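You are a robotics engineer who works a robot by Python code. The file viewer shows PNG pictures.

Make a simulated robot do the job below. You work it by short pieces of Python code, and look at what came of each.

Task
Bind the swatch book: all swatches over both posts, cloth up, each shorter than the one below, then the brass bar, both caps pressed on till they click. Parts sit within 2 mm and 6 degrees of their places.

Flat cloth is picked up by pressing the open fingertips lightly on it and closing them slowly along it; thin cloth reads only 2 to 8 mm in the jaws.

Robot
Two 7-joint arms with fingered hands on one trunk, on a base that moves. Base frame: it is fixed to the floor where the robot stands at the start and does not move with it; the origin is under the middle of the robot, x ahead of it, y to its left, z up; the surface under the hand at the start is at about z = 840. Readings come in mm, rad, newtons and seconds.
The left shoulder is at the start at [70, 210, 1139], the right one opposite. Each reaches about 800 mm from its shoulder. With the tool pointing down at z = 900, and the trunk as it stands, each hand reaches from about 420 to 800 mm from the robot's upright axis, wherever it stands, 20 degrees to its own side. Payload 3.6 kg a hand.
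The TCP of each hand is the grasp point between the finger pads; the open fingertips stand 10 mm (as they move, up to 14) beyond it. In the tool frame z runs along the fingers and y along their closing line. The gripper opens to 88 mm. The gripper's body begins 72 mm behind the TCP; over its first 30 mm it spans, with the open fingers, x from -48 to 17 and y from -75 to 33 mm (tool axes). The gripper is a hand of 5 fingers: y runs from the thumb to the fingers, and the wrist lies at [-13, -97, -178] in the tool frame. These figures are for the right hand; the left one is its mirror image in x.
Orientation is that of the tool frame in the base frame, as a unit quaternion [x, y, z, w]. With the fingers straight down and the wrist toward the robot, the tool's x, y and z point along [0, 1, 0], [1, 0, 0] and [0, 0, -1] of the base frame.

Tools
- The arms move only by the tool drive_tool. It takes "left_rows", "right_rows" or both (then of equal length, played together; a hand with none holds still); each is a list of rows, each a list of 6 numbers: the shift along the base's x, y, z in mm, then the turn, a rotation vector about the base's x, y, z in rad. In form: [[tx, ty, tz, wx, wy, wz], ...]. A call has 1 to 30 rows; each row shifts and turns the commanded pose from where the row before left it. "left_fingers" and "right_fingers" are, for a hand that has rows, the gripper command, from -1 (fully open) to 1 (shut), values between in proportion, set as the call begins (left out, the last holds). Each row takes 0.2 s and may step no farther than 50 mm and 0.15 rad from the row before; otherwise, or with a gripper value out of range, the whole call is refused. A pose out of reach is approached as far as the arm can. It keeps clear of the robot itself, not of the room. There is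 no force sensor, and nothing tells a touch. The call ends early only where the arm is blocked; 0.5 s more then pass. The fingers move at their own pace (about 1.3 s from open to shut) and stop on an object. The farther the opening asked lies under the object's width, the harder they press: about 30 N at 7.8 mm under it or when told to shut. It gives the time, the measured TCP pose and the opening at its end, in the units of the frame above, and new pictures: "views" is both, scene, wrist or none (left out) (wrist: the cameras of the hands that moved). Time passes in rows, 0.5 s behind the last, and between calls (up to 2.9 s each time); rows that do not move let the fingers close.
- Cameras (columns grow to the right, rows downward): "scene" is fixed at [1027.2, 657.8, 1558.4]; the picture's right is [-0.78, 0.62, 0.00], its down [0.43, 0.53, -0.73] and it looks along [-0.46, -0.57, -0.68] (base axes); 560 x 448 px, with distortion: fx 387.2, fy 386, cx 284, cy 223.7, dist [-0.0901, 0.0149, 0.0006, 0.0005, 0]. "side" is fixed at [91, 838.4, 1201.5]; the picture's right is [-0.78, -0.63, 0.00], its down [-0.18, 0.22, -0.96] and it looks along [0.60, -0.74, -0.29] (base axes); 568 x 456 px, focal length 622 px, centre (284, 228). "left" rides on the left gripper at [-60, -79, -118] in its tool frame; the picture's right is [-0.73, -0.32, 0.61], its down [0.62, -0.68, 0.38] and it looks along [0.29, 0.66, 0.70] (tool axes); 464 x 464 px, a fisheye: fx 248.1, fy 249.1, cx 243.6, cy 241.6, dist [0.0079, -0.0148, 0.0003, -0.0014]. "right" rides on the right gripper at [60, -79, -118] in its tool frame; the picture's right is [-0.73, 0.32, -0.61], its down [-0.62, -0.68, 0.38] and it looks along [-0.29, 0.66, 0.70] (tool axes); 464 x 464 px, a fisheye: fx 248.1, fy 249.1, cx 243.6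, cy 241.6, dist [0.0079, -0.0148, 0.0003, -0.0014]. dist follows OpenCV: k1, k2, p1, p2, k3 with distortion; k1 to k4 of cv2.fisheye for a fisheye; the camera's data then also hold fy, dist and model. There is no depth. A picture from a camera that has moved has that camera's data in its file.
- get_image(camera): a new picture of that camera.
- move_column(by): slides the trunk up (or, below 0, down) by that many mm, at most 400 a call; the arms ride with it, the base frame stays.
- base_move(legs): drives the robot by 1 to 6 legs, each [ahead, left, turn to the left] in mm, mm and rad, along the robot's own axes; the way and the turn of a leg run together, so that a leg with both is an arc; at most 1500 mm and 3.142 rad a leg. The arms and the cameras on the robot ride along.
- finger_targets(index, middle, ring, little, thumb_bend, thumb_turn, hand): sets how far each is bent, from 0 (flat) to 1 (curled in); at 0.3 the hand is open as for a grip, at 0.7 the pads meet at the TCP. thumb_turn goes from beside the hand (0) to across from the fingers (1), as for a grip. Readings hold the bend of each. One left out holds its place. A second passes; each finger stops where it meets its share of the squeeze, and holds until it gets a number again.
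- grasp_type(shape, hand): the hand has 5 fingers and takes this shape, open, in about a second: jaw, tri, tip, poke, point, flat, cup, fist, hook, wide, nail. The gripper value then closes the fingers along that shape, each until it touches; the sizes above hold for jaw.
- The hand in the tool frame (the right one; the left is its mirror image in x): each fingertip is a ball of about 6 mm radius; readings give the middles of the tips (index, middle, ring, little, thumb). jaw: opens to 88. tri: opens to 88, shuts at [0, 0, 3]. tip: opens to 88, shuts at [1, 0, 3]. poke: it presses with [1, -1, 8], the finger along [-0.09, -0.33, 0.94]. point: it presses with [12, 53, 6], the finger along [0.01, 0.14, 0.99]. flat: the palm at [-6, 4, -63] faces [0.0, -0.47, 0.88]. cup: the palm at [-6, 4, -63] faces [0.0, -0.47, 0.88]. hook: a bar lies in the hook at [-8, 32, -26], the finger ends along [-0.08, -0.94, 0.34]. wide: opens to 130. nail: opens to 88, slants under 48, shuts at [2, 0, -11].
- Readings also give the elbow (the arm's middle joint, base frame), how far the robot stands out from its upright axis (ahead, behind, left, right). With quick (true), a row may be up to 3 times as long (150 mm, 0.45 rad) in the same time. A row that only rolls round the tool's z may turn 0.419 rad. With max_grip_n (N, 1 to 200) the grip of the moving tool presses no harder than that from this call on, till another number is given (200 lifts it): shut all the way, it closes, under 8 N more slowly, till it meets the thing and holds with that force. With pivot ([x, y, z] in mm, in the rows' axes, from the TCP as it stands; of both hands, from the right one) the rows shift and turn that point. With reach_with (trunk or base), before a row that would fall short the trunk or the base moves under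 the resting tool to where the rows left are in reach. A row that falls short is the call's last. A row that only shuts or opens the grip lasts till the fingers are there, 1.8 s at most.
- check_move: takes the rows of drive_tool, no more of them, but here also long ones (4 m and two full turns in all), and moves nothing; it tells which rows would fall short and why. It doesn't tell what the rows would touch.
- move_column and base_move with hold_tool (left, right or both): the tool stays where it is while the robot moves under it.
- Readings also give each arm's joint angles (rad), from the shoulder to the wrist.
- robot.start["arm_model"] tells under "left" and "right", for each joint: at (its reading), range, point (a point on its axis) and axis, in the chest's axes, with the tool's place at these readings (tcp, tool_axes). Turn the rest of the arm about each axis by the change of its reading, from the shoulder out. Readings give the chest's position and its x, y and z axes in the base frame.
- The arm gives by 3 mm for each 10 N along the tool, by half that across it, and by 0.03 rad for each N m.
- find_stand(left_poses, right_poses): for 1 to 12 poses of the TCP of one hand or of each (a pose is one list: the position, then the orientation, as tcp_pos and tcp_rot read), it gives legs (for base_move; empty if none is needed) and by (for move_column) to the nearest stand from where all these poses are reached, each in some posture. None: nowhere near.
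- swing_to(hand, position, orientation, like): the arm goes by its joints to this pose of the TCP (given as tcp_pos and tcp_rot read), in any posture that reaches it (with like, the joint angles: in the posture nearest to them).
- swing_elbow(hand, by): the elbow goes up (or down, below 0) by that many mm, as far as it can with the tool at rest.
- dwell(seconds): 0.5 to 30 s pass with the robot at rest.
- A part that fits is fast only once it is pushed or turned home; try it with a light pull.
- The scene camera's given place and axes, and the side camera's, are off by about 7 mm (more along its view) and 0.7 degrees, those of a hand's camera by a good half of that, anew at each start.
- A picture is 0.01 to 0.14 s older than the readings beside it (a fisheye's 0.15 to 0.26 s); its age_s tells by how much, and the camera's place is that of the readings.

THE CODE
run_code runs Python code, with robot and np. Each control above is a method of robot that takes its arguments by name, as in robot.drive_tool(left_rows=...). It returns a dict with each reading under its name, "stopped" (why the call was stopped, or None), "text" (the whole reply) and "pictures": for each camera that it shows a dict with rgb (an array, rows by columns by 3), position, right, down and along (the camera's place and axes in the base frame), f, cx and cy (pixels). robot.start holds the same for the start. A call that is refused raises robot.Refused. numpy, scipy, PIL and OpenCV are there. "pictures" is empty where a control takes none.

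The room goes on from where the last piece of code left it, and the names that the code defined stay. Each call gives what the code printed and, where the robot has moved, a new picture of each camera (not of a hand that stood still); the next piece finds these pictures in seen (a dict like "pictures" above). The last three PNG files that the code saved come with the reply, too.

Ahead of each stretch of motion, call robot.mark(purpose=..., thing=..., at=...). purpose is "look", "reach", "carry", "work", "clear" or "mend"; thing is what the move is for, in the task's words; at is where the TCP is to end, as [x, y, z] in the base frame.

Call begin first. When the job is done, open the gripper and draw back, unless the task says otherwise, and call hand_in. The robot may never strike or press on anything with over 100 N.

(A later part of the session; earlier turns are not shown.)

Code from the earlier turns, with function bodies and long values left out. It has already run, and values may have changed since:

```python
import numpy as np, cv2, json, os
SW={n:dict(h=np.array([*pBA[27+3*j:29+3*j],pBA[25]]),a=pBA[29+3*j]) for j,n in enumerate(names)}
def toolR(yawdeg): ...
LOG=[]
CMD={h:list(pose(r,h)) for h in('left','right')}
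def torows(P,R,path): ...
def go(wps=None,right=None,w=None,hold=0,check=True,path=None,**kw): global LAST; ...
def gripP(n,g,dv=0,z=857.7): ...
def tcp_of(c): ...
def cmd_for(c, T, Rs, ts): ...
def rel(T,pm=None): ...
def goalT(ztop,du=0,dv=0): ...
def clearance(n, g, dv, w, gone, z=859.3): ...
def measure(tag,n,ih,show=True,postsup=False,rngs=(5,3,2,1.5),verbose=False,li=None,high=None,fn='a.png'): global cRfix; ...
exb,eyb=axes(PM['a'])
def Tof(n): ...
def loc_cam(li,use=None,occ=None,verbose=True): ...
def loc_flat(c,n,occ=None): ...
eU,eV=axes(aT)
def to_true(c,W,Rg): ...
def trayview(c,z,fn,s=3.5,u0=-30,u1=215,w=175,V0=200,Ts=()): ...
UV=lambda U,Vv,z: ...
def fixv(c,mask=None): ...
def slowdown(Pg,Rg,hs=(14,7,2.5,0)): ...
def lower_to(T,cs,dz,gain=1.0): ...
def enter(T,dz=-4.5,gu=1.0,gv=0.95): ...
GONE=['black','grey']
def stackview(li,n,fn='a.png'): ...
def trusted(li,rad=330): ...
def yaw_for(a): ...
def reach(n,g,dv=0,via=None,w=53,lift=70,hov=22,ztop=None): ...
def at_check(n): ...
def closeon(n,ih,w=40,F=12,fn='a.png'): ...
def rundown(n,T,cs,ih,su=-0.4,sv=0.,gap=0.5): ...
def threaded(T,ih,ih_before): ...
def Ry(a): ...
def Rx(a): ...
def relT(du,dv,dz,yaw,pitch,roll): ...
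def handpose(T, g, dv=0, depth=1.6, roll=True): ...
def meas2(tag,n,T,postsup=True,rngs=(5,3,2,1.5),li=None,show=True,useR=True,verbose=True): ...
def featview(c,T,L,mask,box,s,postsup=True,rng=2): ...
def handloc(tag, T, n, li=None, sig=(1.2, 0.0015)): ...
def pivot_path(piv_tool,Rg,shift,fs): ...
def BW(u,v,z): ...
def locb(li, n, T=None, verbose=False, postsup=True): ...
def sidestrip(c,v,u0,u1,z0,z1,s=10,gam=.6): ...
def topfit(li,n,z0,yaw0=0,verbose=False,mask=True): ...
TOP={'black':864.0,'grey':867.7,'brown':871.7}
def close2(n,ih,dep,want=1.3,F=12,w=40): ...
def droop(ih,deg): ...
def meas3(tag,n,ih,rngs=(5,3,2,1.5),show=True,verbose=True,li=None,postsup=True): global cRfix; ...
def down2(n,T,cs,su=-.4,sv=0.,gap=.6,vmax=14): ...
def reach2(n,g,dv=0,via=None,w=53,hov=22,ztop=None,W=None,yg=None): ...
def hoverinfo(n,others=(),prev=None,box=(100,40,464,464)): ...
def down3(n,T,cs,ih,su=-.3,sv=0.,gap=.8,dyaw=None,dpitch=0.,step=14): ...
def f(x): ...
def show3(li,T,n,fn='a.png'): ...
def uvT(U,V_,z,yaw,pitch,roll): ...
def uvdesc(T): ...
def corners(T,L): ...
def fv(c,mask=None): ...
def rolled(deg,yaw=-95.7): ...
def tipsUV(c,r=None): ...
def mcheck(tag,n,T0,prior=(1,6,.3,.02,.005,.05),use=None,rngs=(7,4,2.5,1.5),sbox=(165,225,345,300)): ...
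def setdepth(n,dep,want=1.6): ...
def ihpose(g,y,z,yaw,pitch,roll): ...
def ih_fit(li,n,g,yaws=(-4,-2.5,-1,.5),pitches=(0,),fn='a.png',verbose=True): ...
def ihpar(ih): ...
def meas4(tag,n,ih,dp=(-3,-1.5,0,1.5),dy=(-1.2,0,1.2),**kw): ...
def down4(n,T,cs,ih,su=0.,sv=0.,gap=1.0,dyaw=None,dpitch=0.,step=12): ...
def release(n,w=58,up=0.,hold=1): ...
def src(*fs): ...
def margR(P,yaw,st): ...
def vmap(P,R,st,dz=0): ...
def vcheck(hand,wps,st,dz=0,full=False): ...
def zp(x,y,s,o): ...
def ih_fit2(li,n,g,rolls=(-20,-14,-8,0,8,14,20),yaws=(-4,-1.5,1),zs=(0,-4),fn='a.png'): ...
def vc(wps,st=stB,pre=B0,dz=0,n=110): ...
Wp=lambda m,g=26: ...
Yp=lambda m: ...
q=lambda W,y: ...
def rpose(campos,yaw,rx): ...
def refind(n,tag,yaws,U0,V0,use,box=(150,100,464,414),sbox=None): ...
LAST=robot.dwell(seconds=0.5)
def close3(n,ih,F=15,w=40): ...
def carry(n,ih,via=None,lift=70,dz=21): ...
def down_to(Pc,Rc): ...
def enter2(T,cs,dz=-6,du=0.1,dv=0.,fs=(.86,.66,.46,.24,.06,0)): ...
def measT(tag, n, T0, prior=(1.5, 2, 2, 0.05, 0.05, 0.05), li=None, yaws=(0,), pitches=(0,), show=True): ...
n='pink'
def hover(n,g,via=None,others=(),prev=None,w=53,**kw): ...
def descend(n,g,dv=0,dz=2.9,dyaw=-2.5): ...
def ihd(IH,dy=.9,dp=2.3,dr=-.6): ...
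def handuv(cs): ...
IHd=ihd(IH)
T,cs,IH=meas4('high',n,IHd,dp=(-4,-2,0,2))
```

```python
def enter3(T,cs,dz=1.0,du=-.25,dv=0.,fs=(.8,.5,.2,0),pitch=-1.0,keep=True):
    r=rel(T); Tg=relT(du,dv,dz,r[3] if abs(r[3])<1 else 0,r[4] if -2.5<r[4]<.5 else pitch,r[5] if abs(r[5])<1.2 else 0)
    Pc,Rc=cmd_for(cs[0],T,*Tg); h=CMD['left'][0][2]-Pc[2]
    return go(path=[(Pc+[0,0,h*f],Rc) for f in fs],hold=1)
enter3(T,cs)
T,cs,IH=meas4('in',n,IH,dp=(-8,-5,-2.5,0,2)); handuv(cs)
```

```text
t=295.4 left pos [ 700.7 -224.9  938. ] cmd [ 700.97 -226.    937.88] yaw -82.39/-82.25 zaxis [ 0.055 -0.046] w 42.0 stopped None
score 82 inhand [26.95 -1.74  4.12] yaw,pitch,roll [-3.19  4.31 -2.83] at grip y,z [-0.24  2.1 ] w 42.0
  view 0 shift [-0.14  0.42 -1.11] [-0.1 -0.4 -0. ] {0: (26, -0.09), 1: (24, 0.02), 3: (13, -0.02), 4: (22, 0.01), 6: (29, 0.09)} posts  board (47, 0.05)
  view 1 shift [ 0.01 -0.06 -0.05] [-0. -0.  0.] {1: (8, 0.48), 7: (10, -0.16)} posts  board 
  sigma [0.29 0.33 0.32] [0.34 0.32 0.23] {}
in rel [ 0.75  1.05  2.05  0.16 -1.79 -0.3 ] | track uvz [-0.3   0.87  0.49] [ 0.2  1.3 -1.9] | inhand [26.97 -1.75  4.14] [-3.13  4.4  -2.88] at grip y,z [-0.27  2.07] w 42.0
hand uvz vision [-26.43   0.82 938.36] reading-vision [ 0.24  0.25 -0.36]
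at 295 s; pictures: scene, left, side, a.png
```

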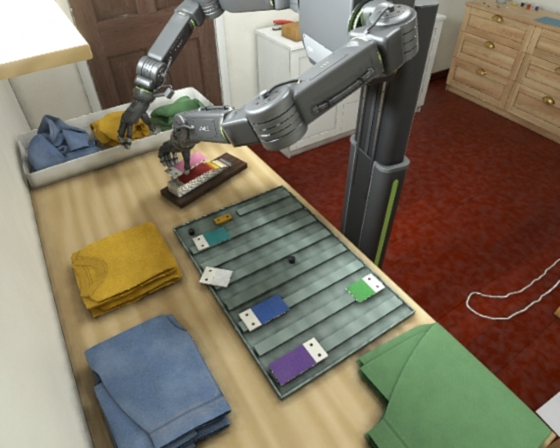

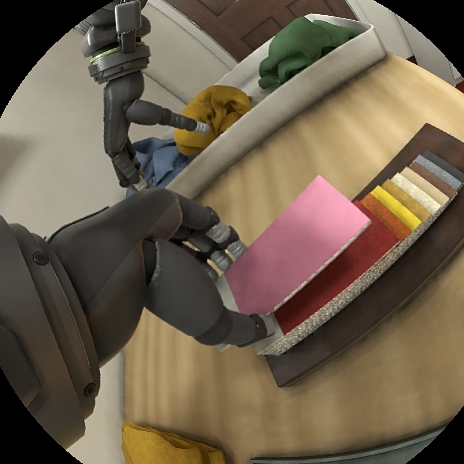

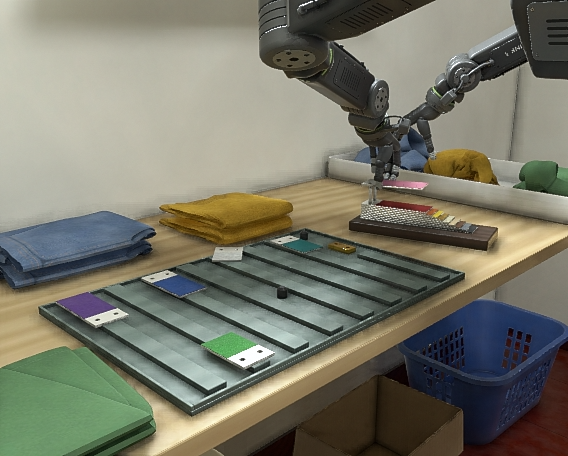

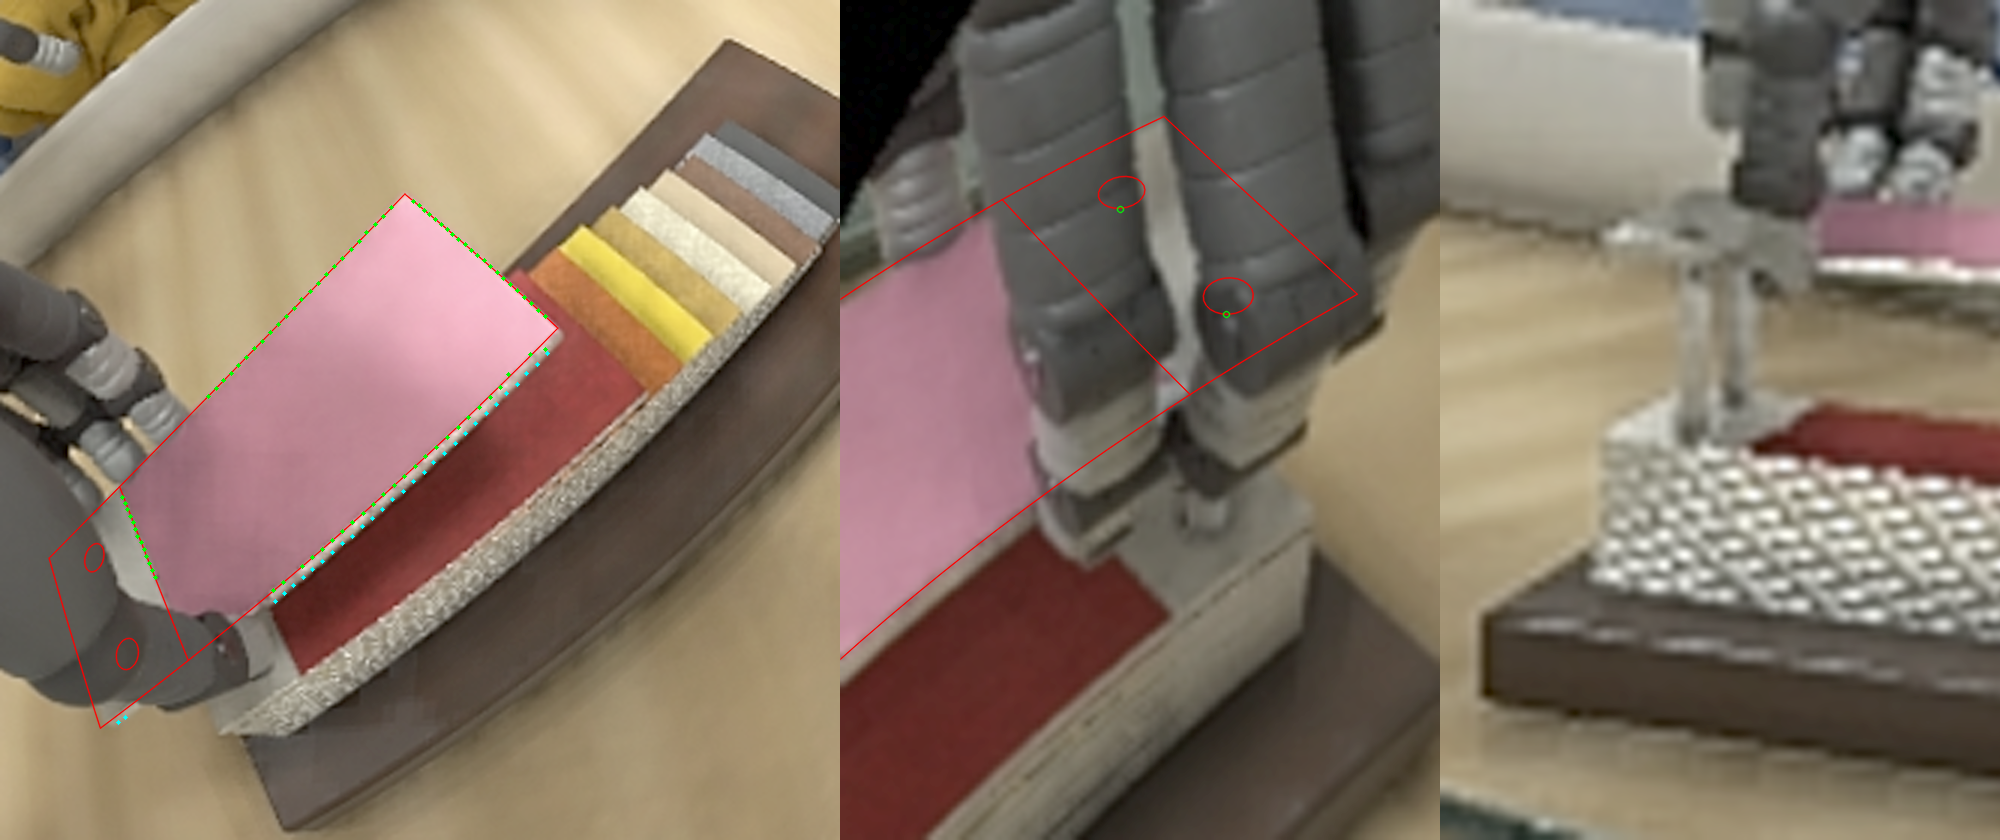

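```python
def past(T,dz=-5.5,du=-.15,dv=0.,k=.85):
    r=rel(T); P,R=CMD['left']; d=k*((du-r[0])*exb+(dv-r[1])*eyb); h=r[2]-dz
    return go(path=[(P+d*a+[0,0,-h*b],R) for a,b in ((.9,.08),(1,.33),(1,.7),(1,1))],hold=1)
past(T)
T,cs,IH=meas4('in2',n,IH,dp=(-12,-8,-5,-2.5,0,2)); handuv(cs)
```

```text
t=296.8 left pos [ 699.1 -226.7  930.4] cmd [ 700.38 -227.01  930.33] yaw -82.50/-82.25 zaxis [ 0.055 -0.046] w 42.0 stopped None
score 82 inhand [26.99 -1.58  4.11] yaw,pitch,roll [-3.    4.16 -2.83] at grip y,z [-0.17  2.15] w 42.0
  view 0 shift [ 0.97 -0.51 -0.57] [-0.4 -0.4  0.6] {0: (27, -0.01), 1: (24, -0.02), 3: (13, 0.02), 4: (22, 0.0), 6: (28, 0.01)} posts  board (46, 0.05)
  view 1 shift [ 0.02 -0.1  -0.07] [-0. -0.  0.] {1: (3, 0.67), 7: (9, -0.01)} posts  board 
  sigma [0.28 0.34 0.32] [0.34 0.32 0.23] {}
in2 rel [ 0.02  0.21 -6.71 -0.1  -1.66 -0.23] | track uvz [-0.31  1.05 -0.77] [ 0.   0.6 -2.9] | inhand [27.02 -1.64  4.12] [-2.93  4.32 -2.96] at grip y,z [-0.26  2.08] w 42.0
hand uvz vision [-27.21   0.11 929.56] reading-vision [-0.89 -0.52  0.84]
at 297 s; pictures: scene, left, side, a.png
```

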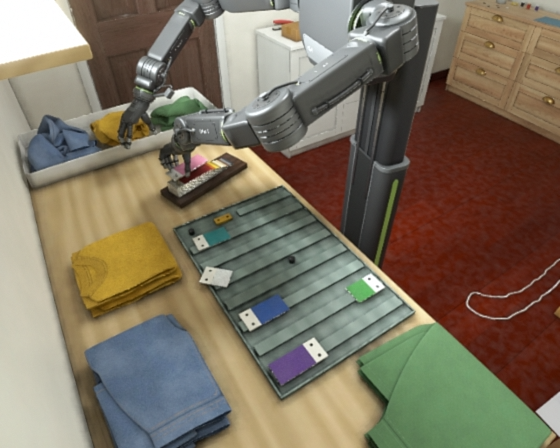

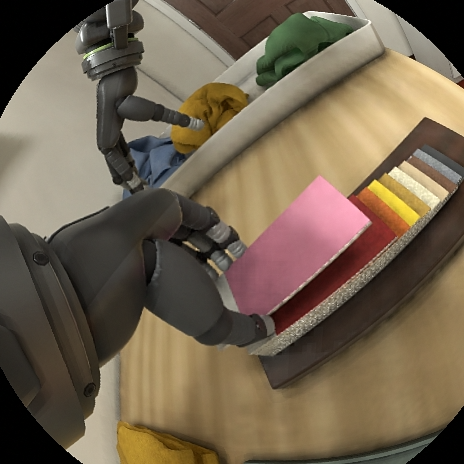

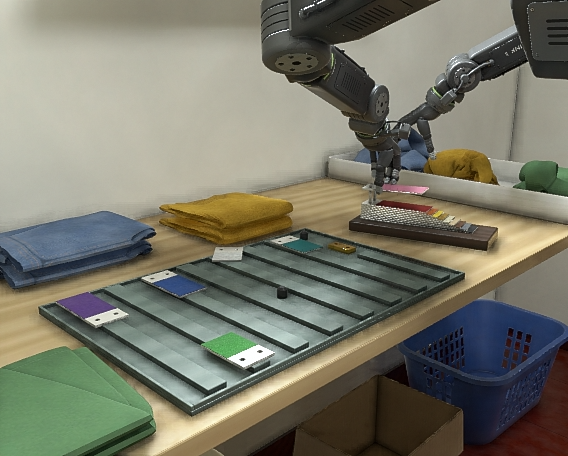

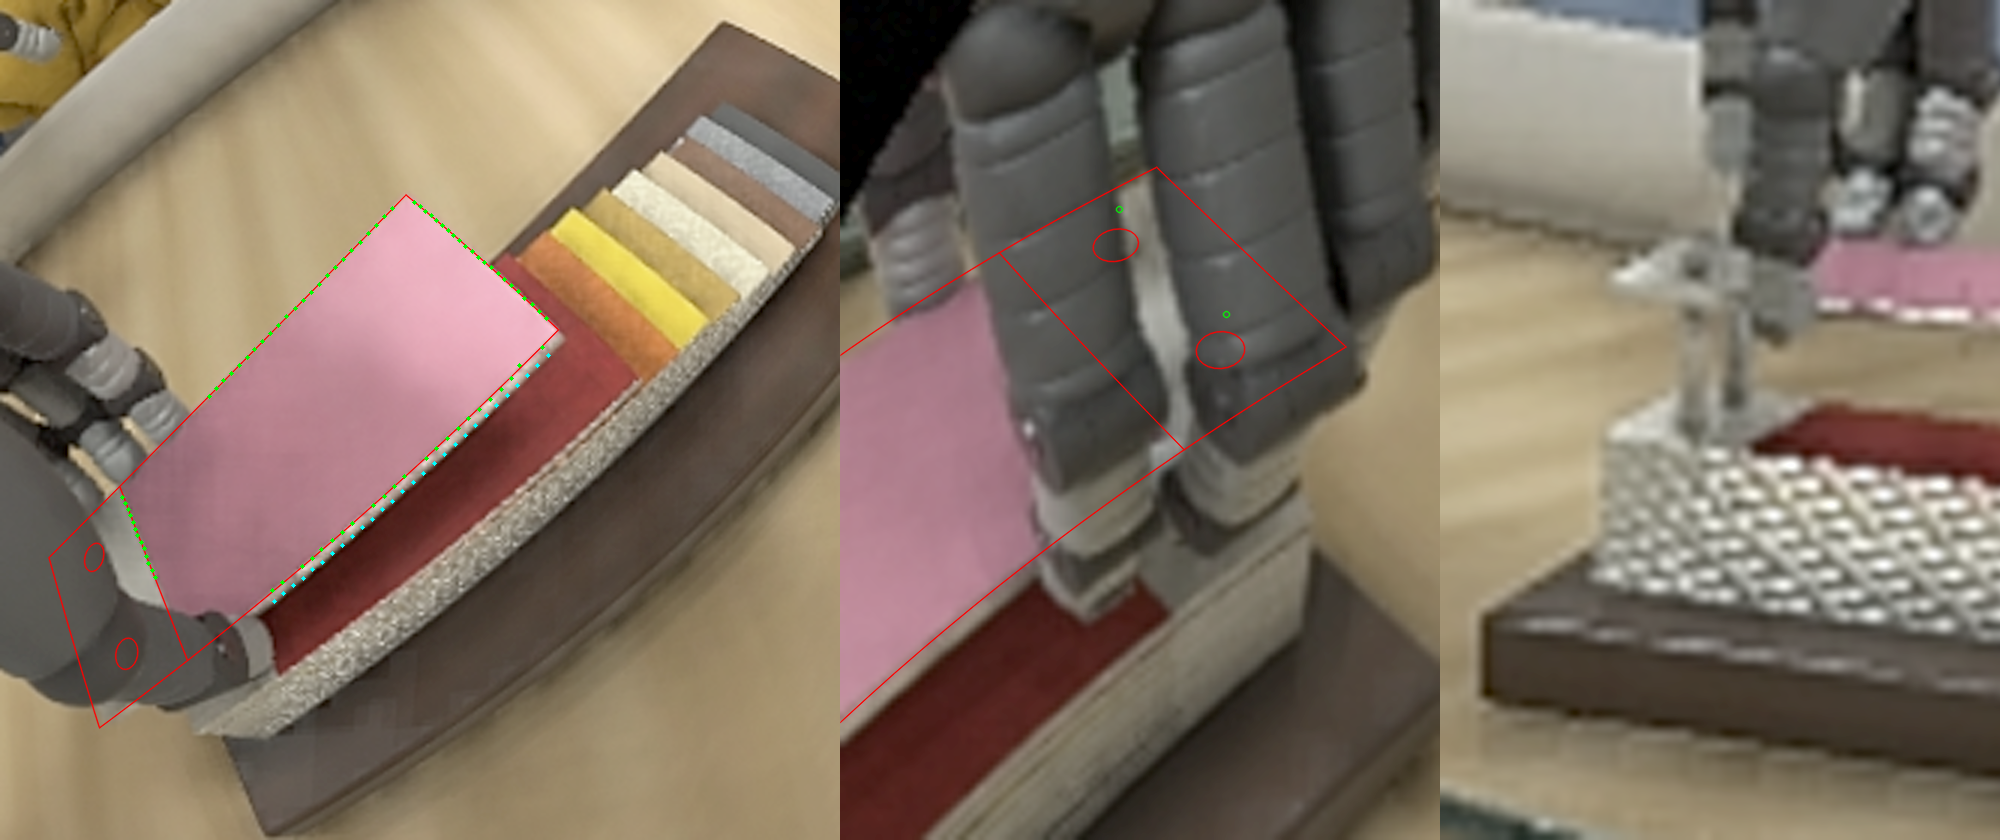

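```python
down4(n,T,cs,IH,su=0,sv=-.1,gap=1.0,dyaw=0.3)
T,cs,IH=meas4('down',n,IH,dp=(-7,-4,-2,0,2))
```

```text
down by 24.7
t=298.1 left pos [ 698.2 -226.5  904. ] cmd [ 700.43 -227.25  905.63] yaw -82.04/-81.95 zaxis [ 0.055 -0.042] w 42.1 stopped None
score 82 inhand [26.97 -1.5   3.71] yaw,pitch,roll [-3.21  3.23 -2.7 ] at grip y,z [0.01 2.19] w 42.1
  view 0 shift [ 1.02 -0.09  0.29] [ 0.9  0.2 -1. ] {0: (15, -0.04), 1: (24, -0.0), 3: (13, -0.16), 4: (22, -0.03), 6: (29, -0.05)} posts  board (49, 0.07)
  view 1 shift [-0.07  0.36  0.18] [ 0.1  0.  -0. ] {0: (1, -1.24), 1: (11, 0.24), 7: (13, -1.28)} posts  board 
  sigma [0.27 0.34 0.34] [0.36 0.36 0.24] {}
down rel [ -1.    -0.72 -30.23   0.88  -0.14  -0.8 ] | track uvz [-1.15  0.43  0.03] [ 1.9  1.3 -1.8] | inhand [26.86 -1.38  3.75] [-3.46  2.76 -2.3 ] at grip y,z [0.24 2.45] w 42.1
at 298 s; pictures: scene, left, side, a.png
```

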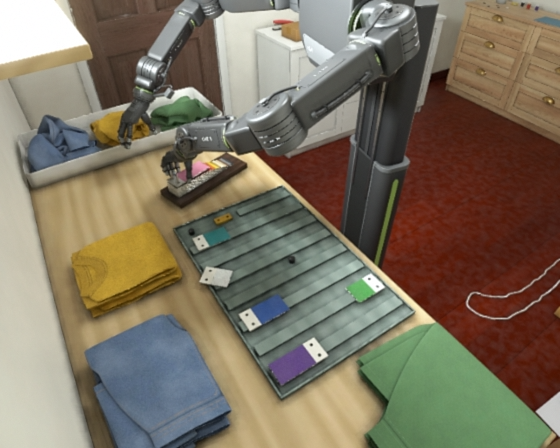

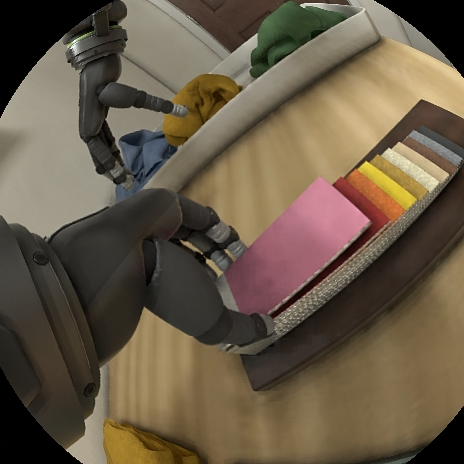

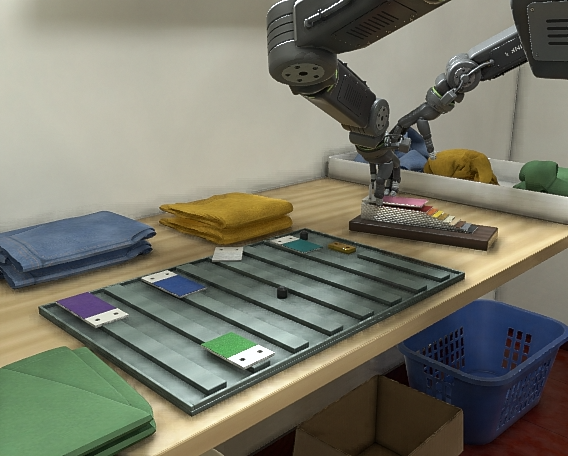

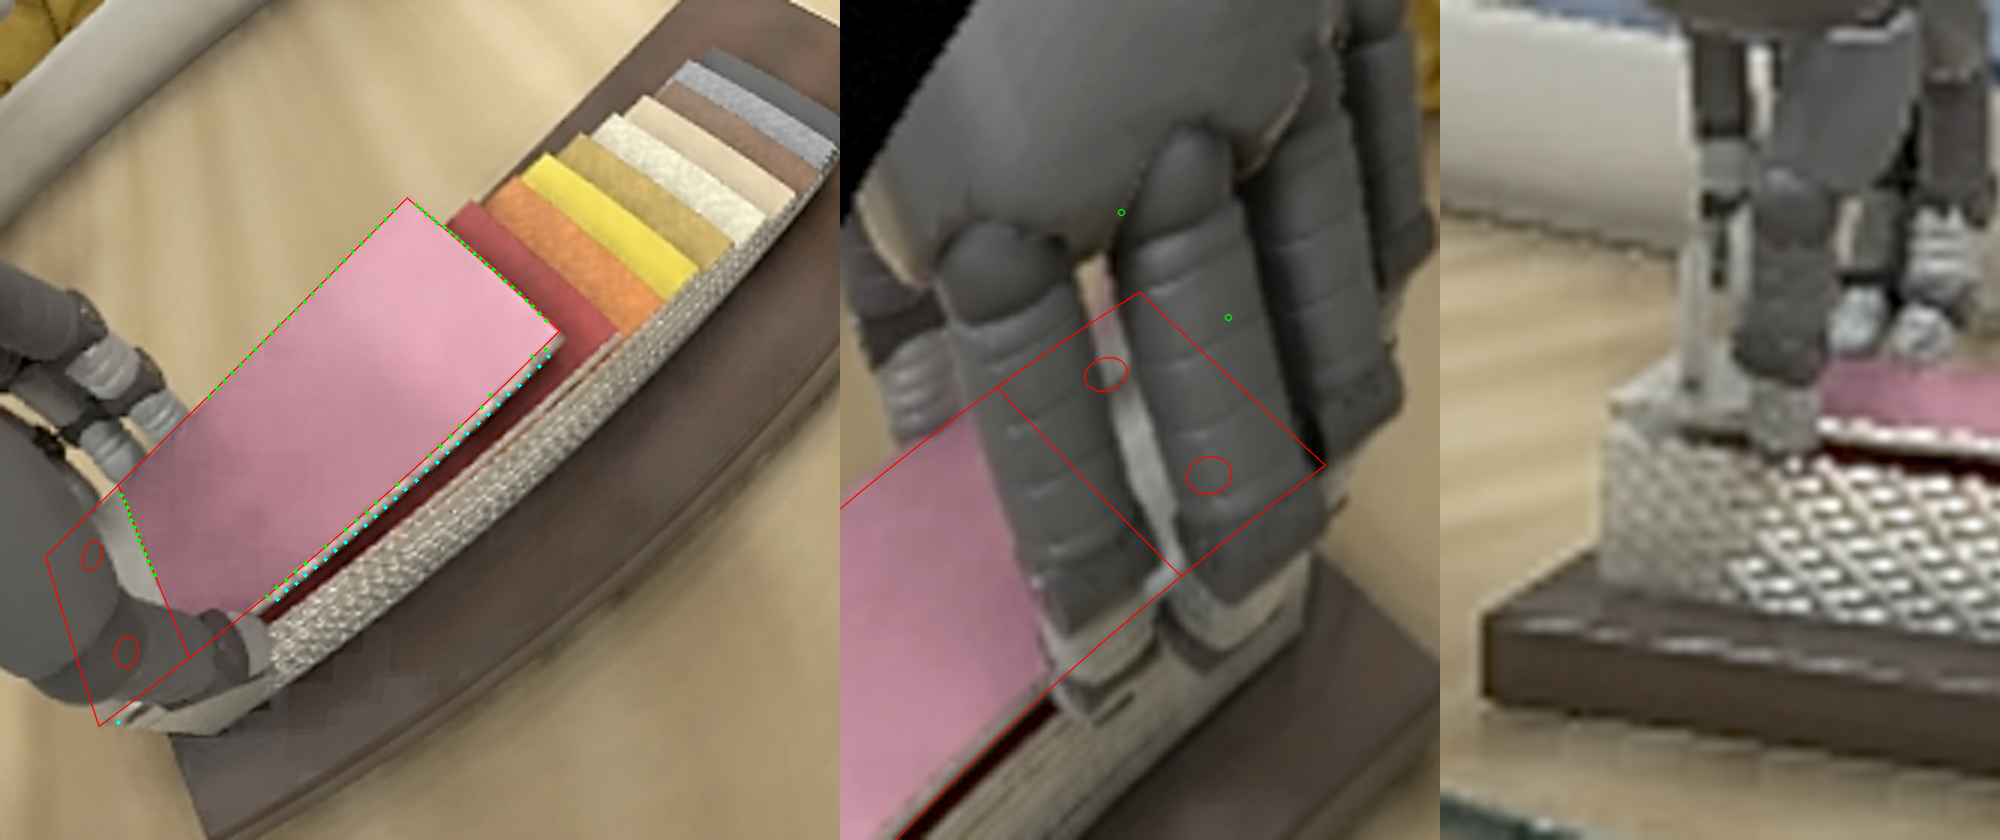

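```python
release('pink',hold=2); li=len(LOG)-1
T,cs=locb(li,'pink',goalT(TOP['pink']))
path,W=reach2('purple',26,via=[(np.array([680,150,985.]),10)]); path2=path+[(W,path[-1][1])]
print(len(path),robot.check_move(left_rows=torows(*CMD['left'],path[:30]))['text'][:200])
print(uvdesc(Tof('purple')),clearance('purple',26,0,53,GONE))
```

```text
t=299.7 left pos [ 698.2 -226.6  904. ] cmd [ 700.43 -227.25  905.63] yaw -81.92/-81.95 zaxis [ 0.053 -0.046] w 60.4 stopped None
top [ -0.35  -0.83 -36.68  -0.25  -0.11  -0.61] hand uvz [-27.93  -1.02 904.68] track [-1.05 -0.02 -0.96]
28 every row is in reach
left fingertips at the last pose, as now bent (base frame): [[778.0, 436.0, 875.0], [765.0, 437.0, 875.0], [751.0, 439.0, 879.0], [738.0, 441.0, 889.0], [767.0, 366.0, 876.0]]
[ 702.05  475.48  856.57 -179.59    0.      0.  ] ([(99, ''), (99, ''), (99, ''), (70.7, 'blue')], 'own', 2.1, 2.1)
at 300 s; pictures: scene, left, side, a.png
```

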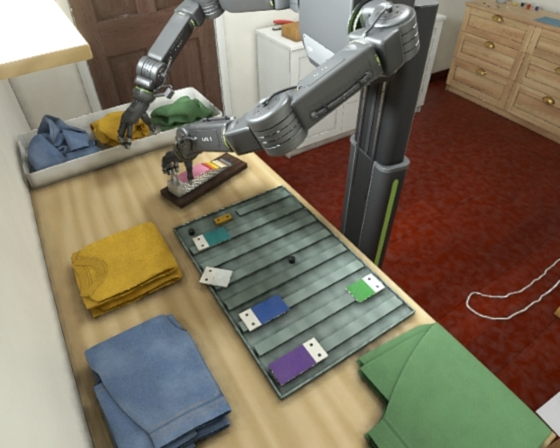

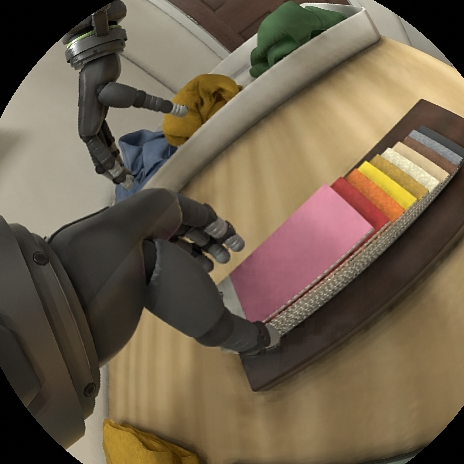

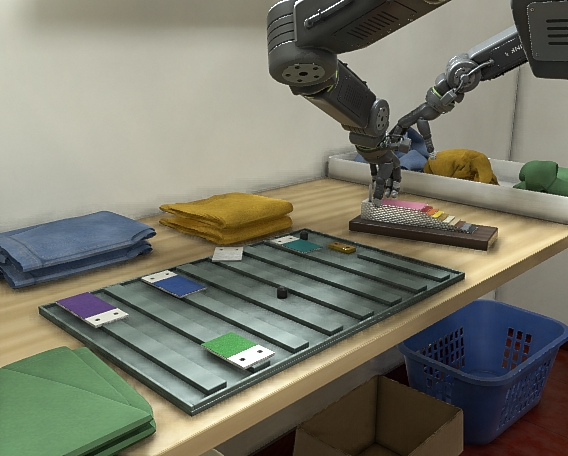

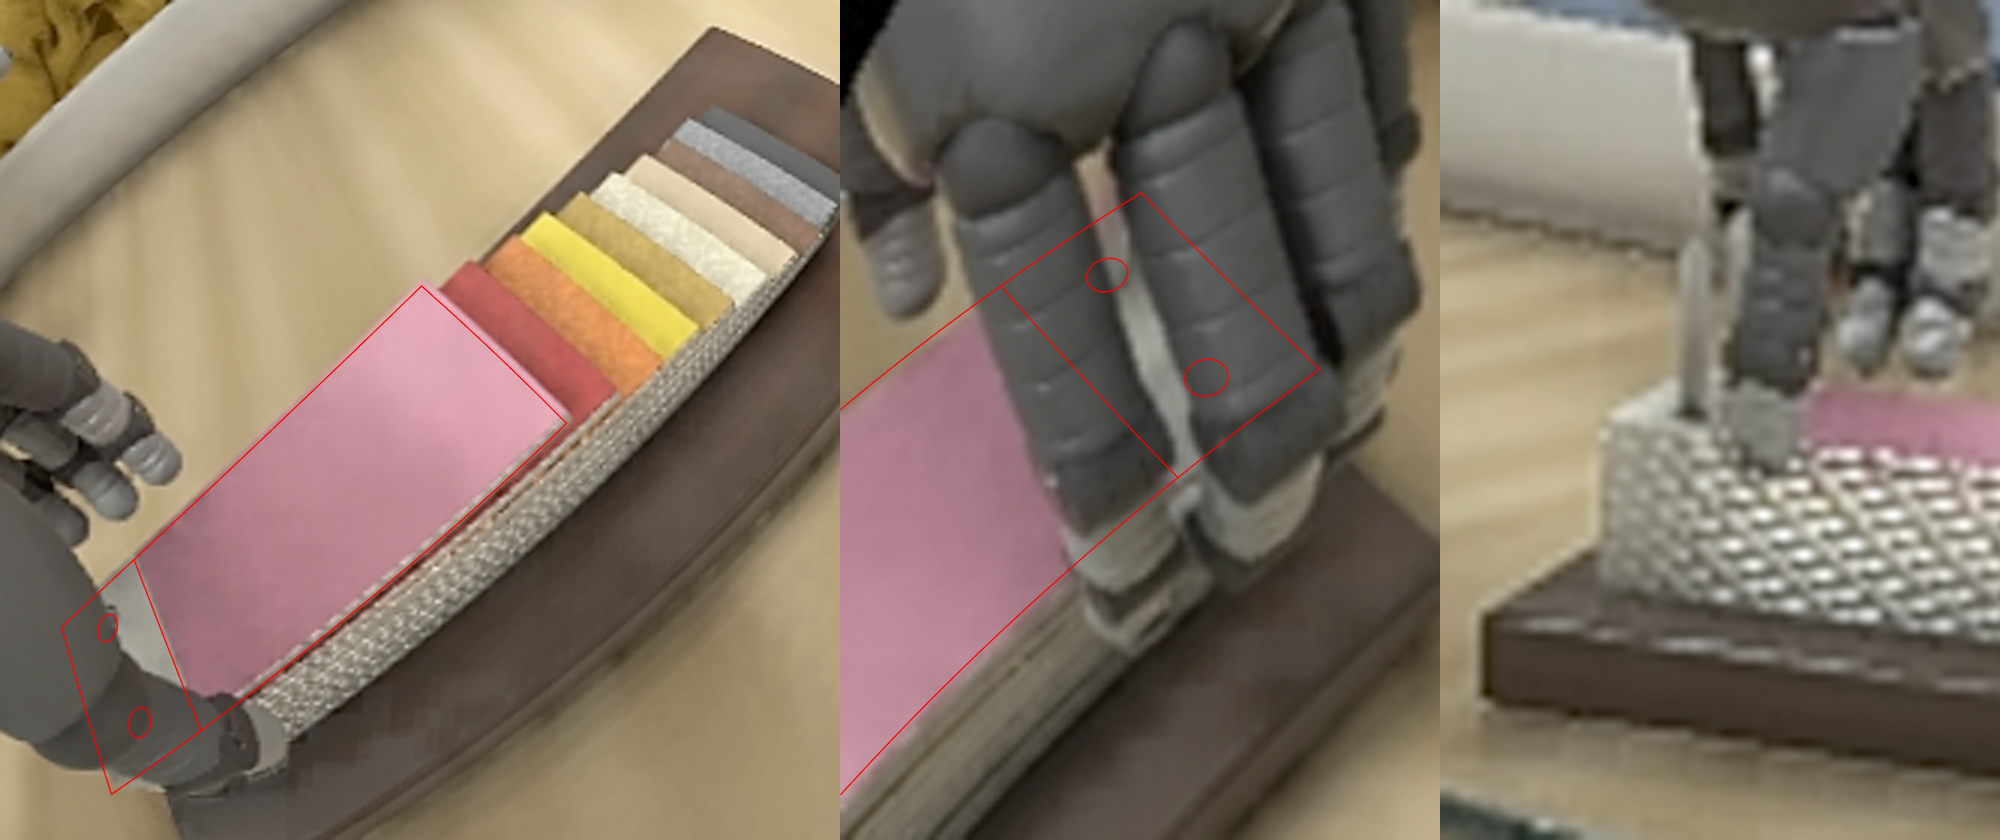

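```python
n='purple'
c,T=hover(n,26,via=[(np.array([680,150,985.]),10)],others=['blue'],prev='pink',yg=yaw_for(SW[n]['a'])-2.5)
```

```text
27
t=306.3 left pos [771.5 403.4 879.1] cmd [771.69 401.   879.4 ] yaw 82.09/82.21 zaxis [-0.002 -0.002] w 53.4 stopped None
  cam shift [ 1.44  0.68 -0.62] [-0.2 -1.1 -0.5] n 209 med px 0.13
purple holes [745.85 403.64 856.57] yaw 174.43 pitch(head up) 0.00 roll(left up) 0.00 [ 0.04  0.24 -0.  ] track [-0.01  3.32 -0.1 ]
pink top 894.70 [ -0.36   0.05 -38.7    0.3    0.01   0.04]
at 306 s; pictures: scene, left, side, a.png, b.png
```

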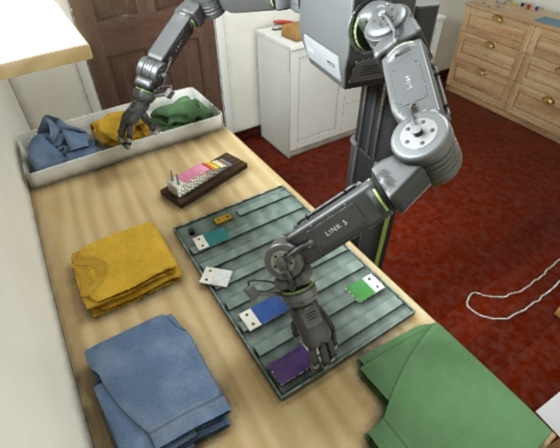

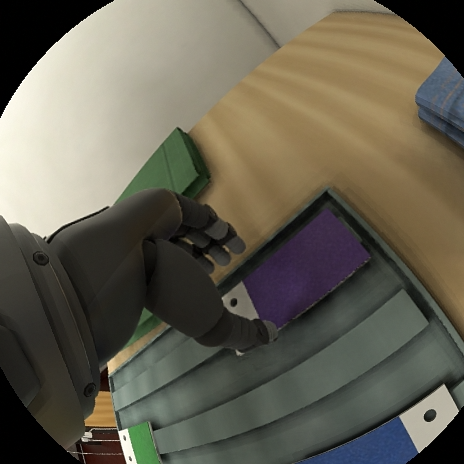

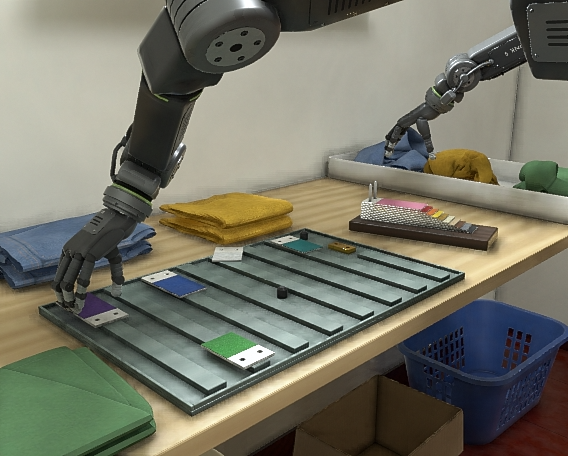

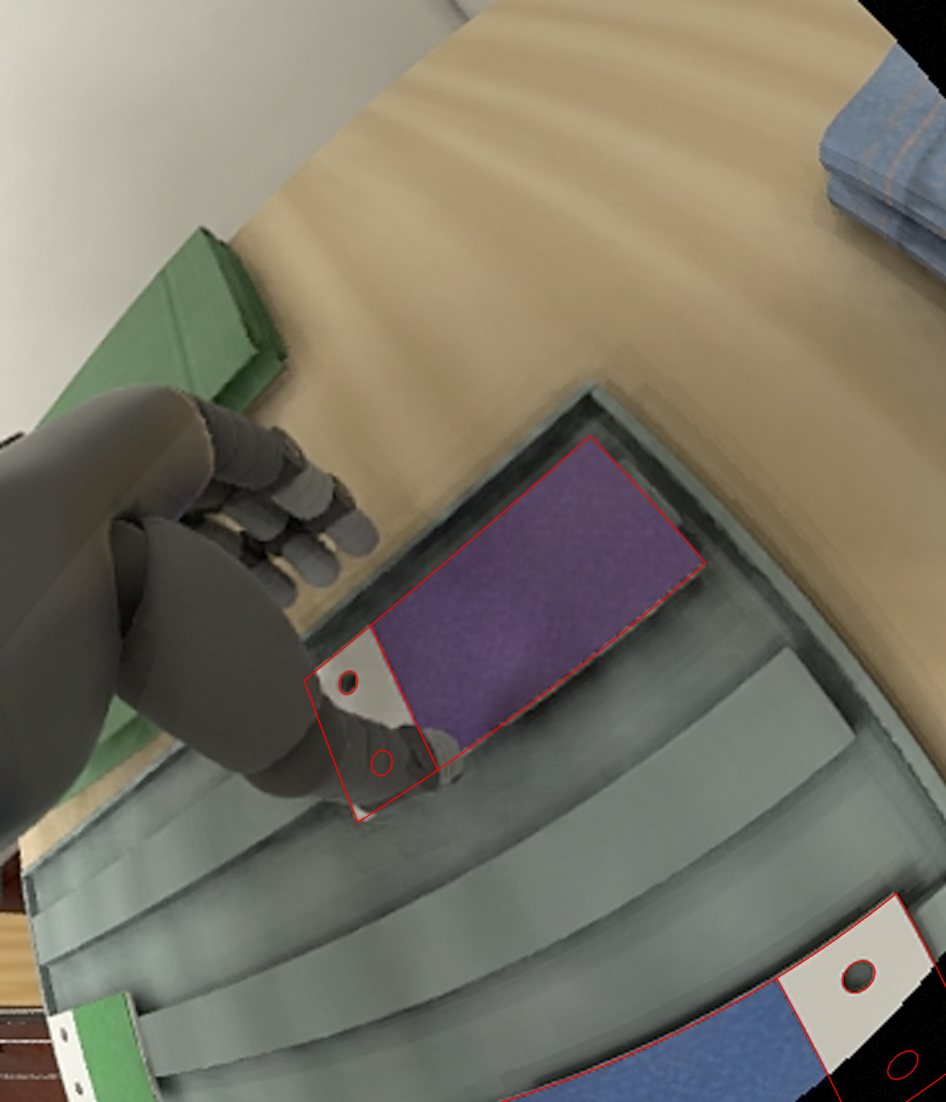

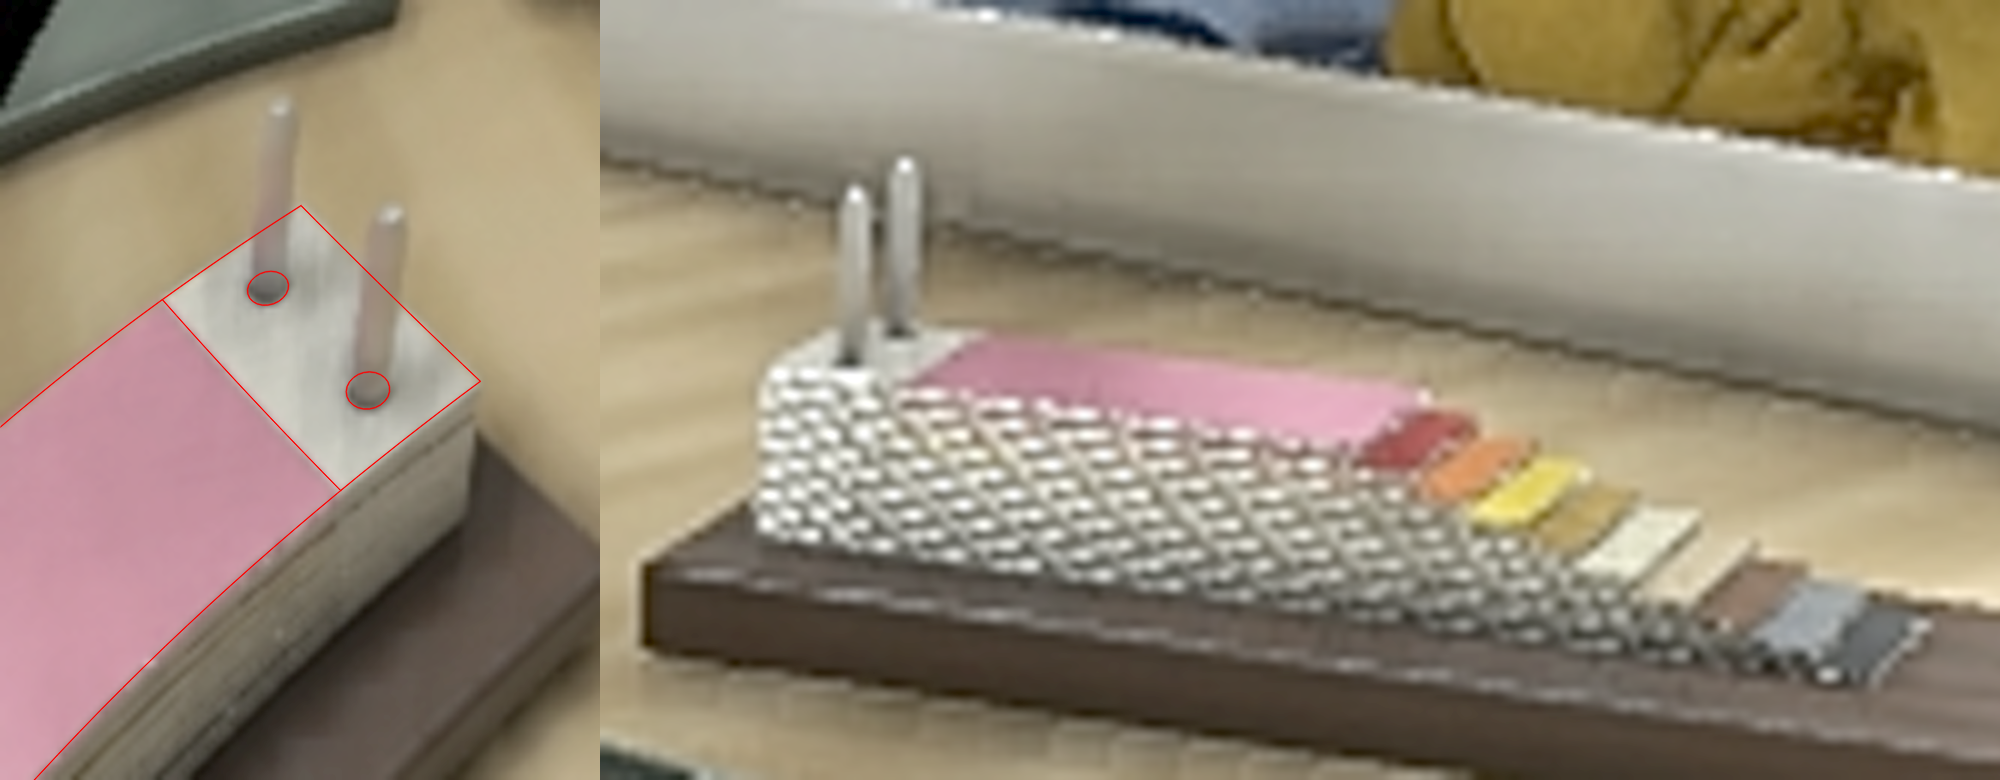

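```python
TOP['pink']=896.2
IH,dep=descend(n,26,dv=0)
```

```text
t=307.4 left pos [769.8 398.  861.1] cmd [771.73 397.8  858.97] yaw 81.62/81.86 zaxis [0.002 0.004] w 53.4 stopped None
  cam shift [ 1.58 -0.27  1.06] [-0.1 -0.5  0.2] n 194 med px 0.09
   at: depth 6.12 reading depth 4.53 inhand [25.48  0.99  6.05] moved [ 0.   -0.14  0.  ]
at 307 s; pictures: scene, left, side, a.png
```

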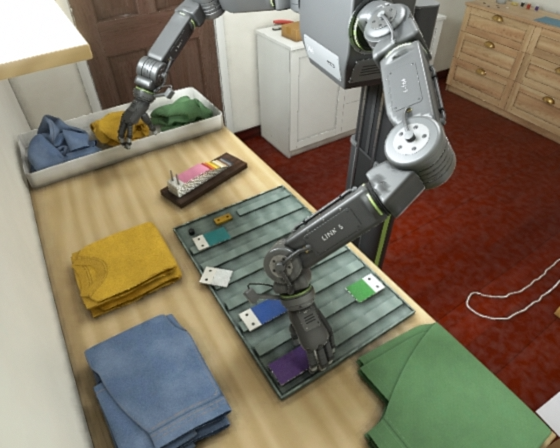

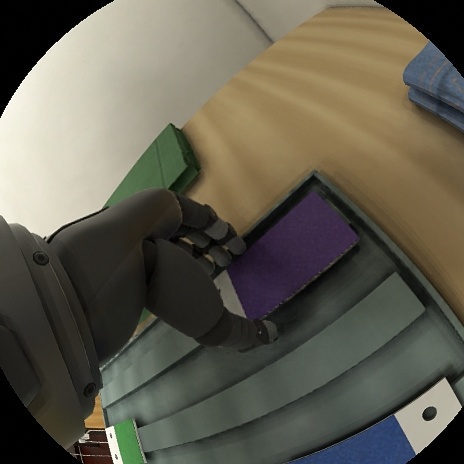

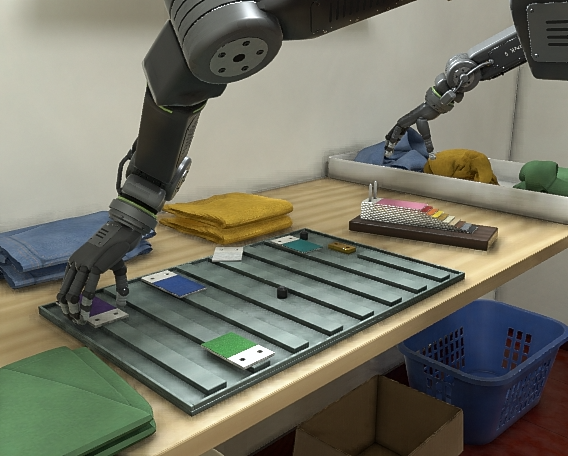

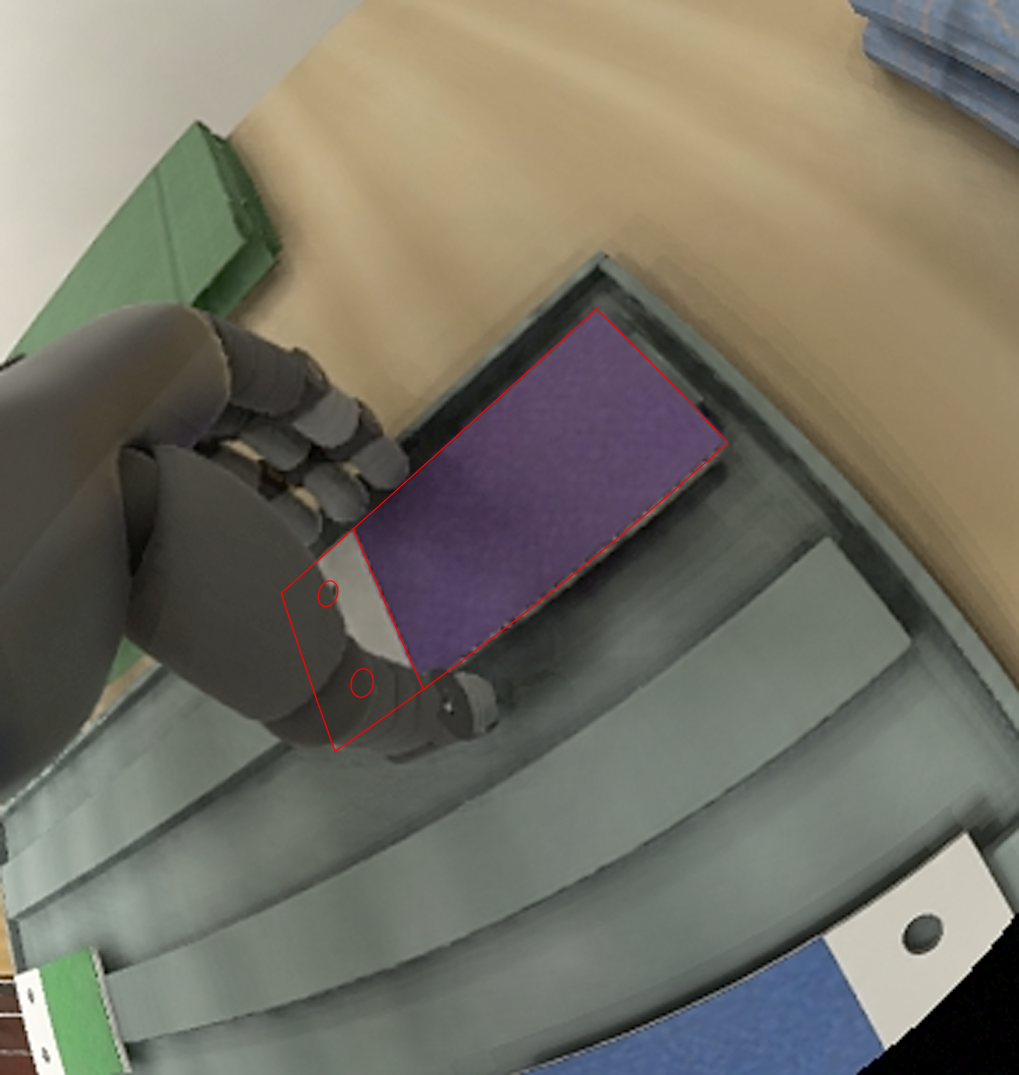

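```python
P,R=CMD['left']; d=1.5*eV+[0,0,-3.0]
go(path=[(P+d*[1,1,.5],R),(P+d,R)],hold=1); IH,dep=at_check(n); print(LAST['left_fingertips'])
```

```text
t=308.4 left pos [768.2 398.9 856.6] cmd [771.88 399.29 855.97] yaw 81.62/81.86 zaxis [0.002 0.004] w 53.4 stopped None
  cam shift [ 0.87 -0.81 -0.02] [ 0.  -1.9 -0.2] n 180 med px 0.1
   at: depth 1.16 reading depth 0.03 inhand [25.67 -0.12  1.06] moved [-0.01 -0.18  0.  ]
[[-5.0, 32.9, 4.1], [8.7, 32.3, 3.4], [23.7, 32.8, 0.4], [35.9, 34.4, -10.5], [-0.6, -32.9, 2.8]]
at 308 s; pictures: scene, left, side, a.png
```

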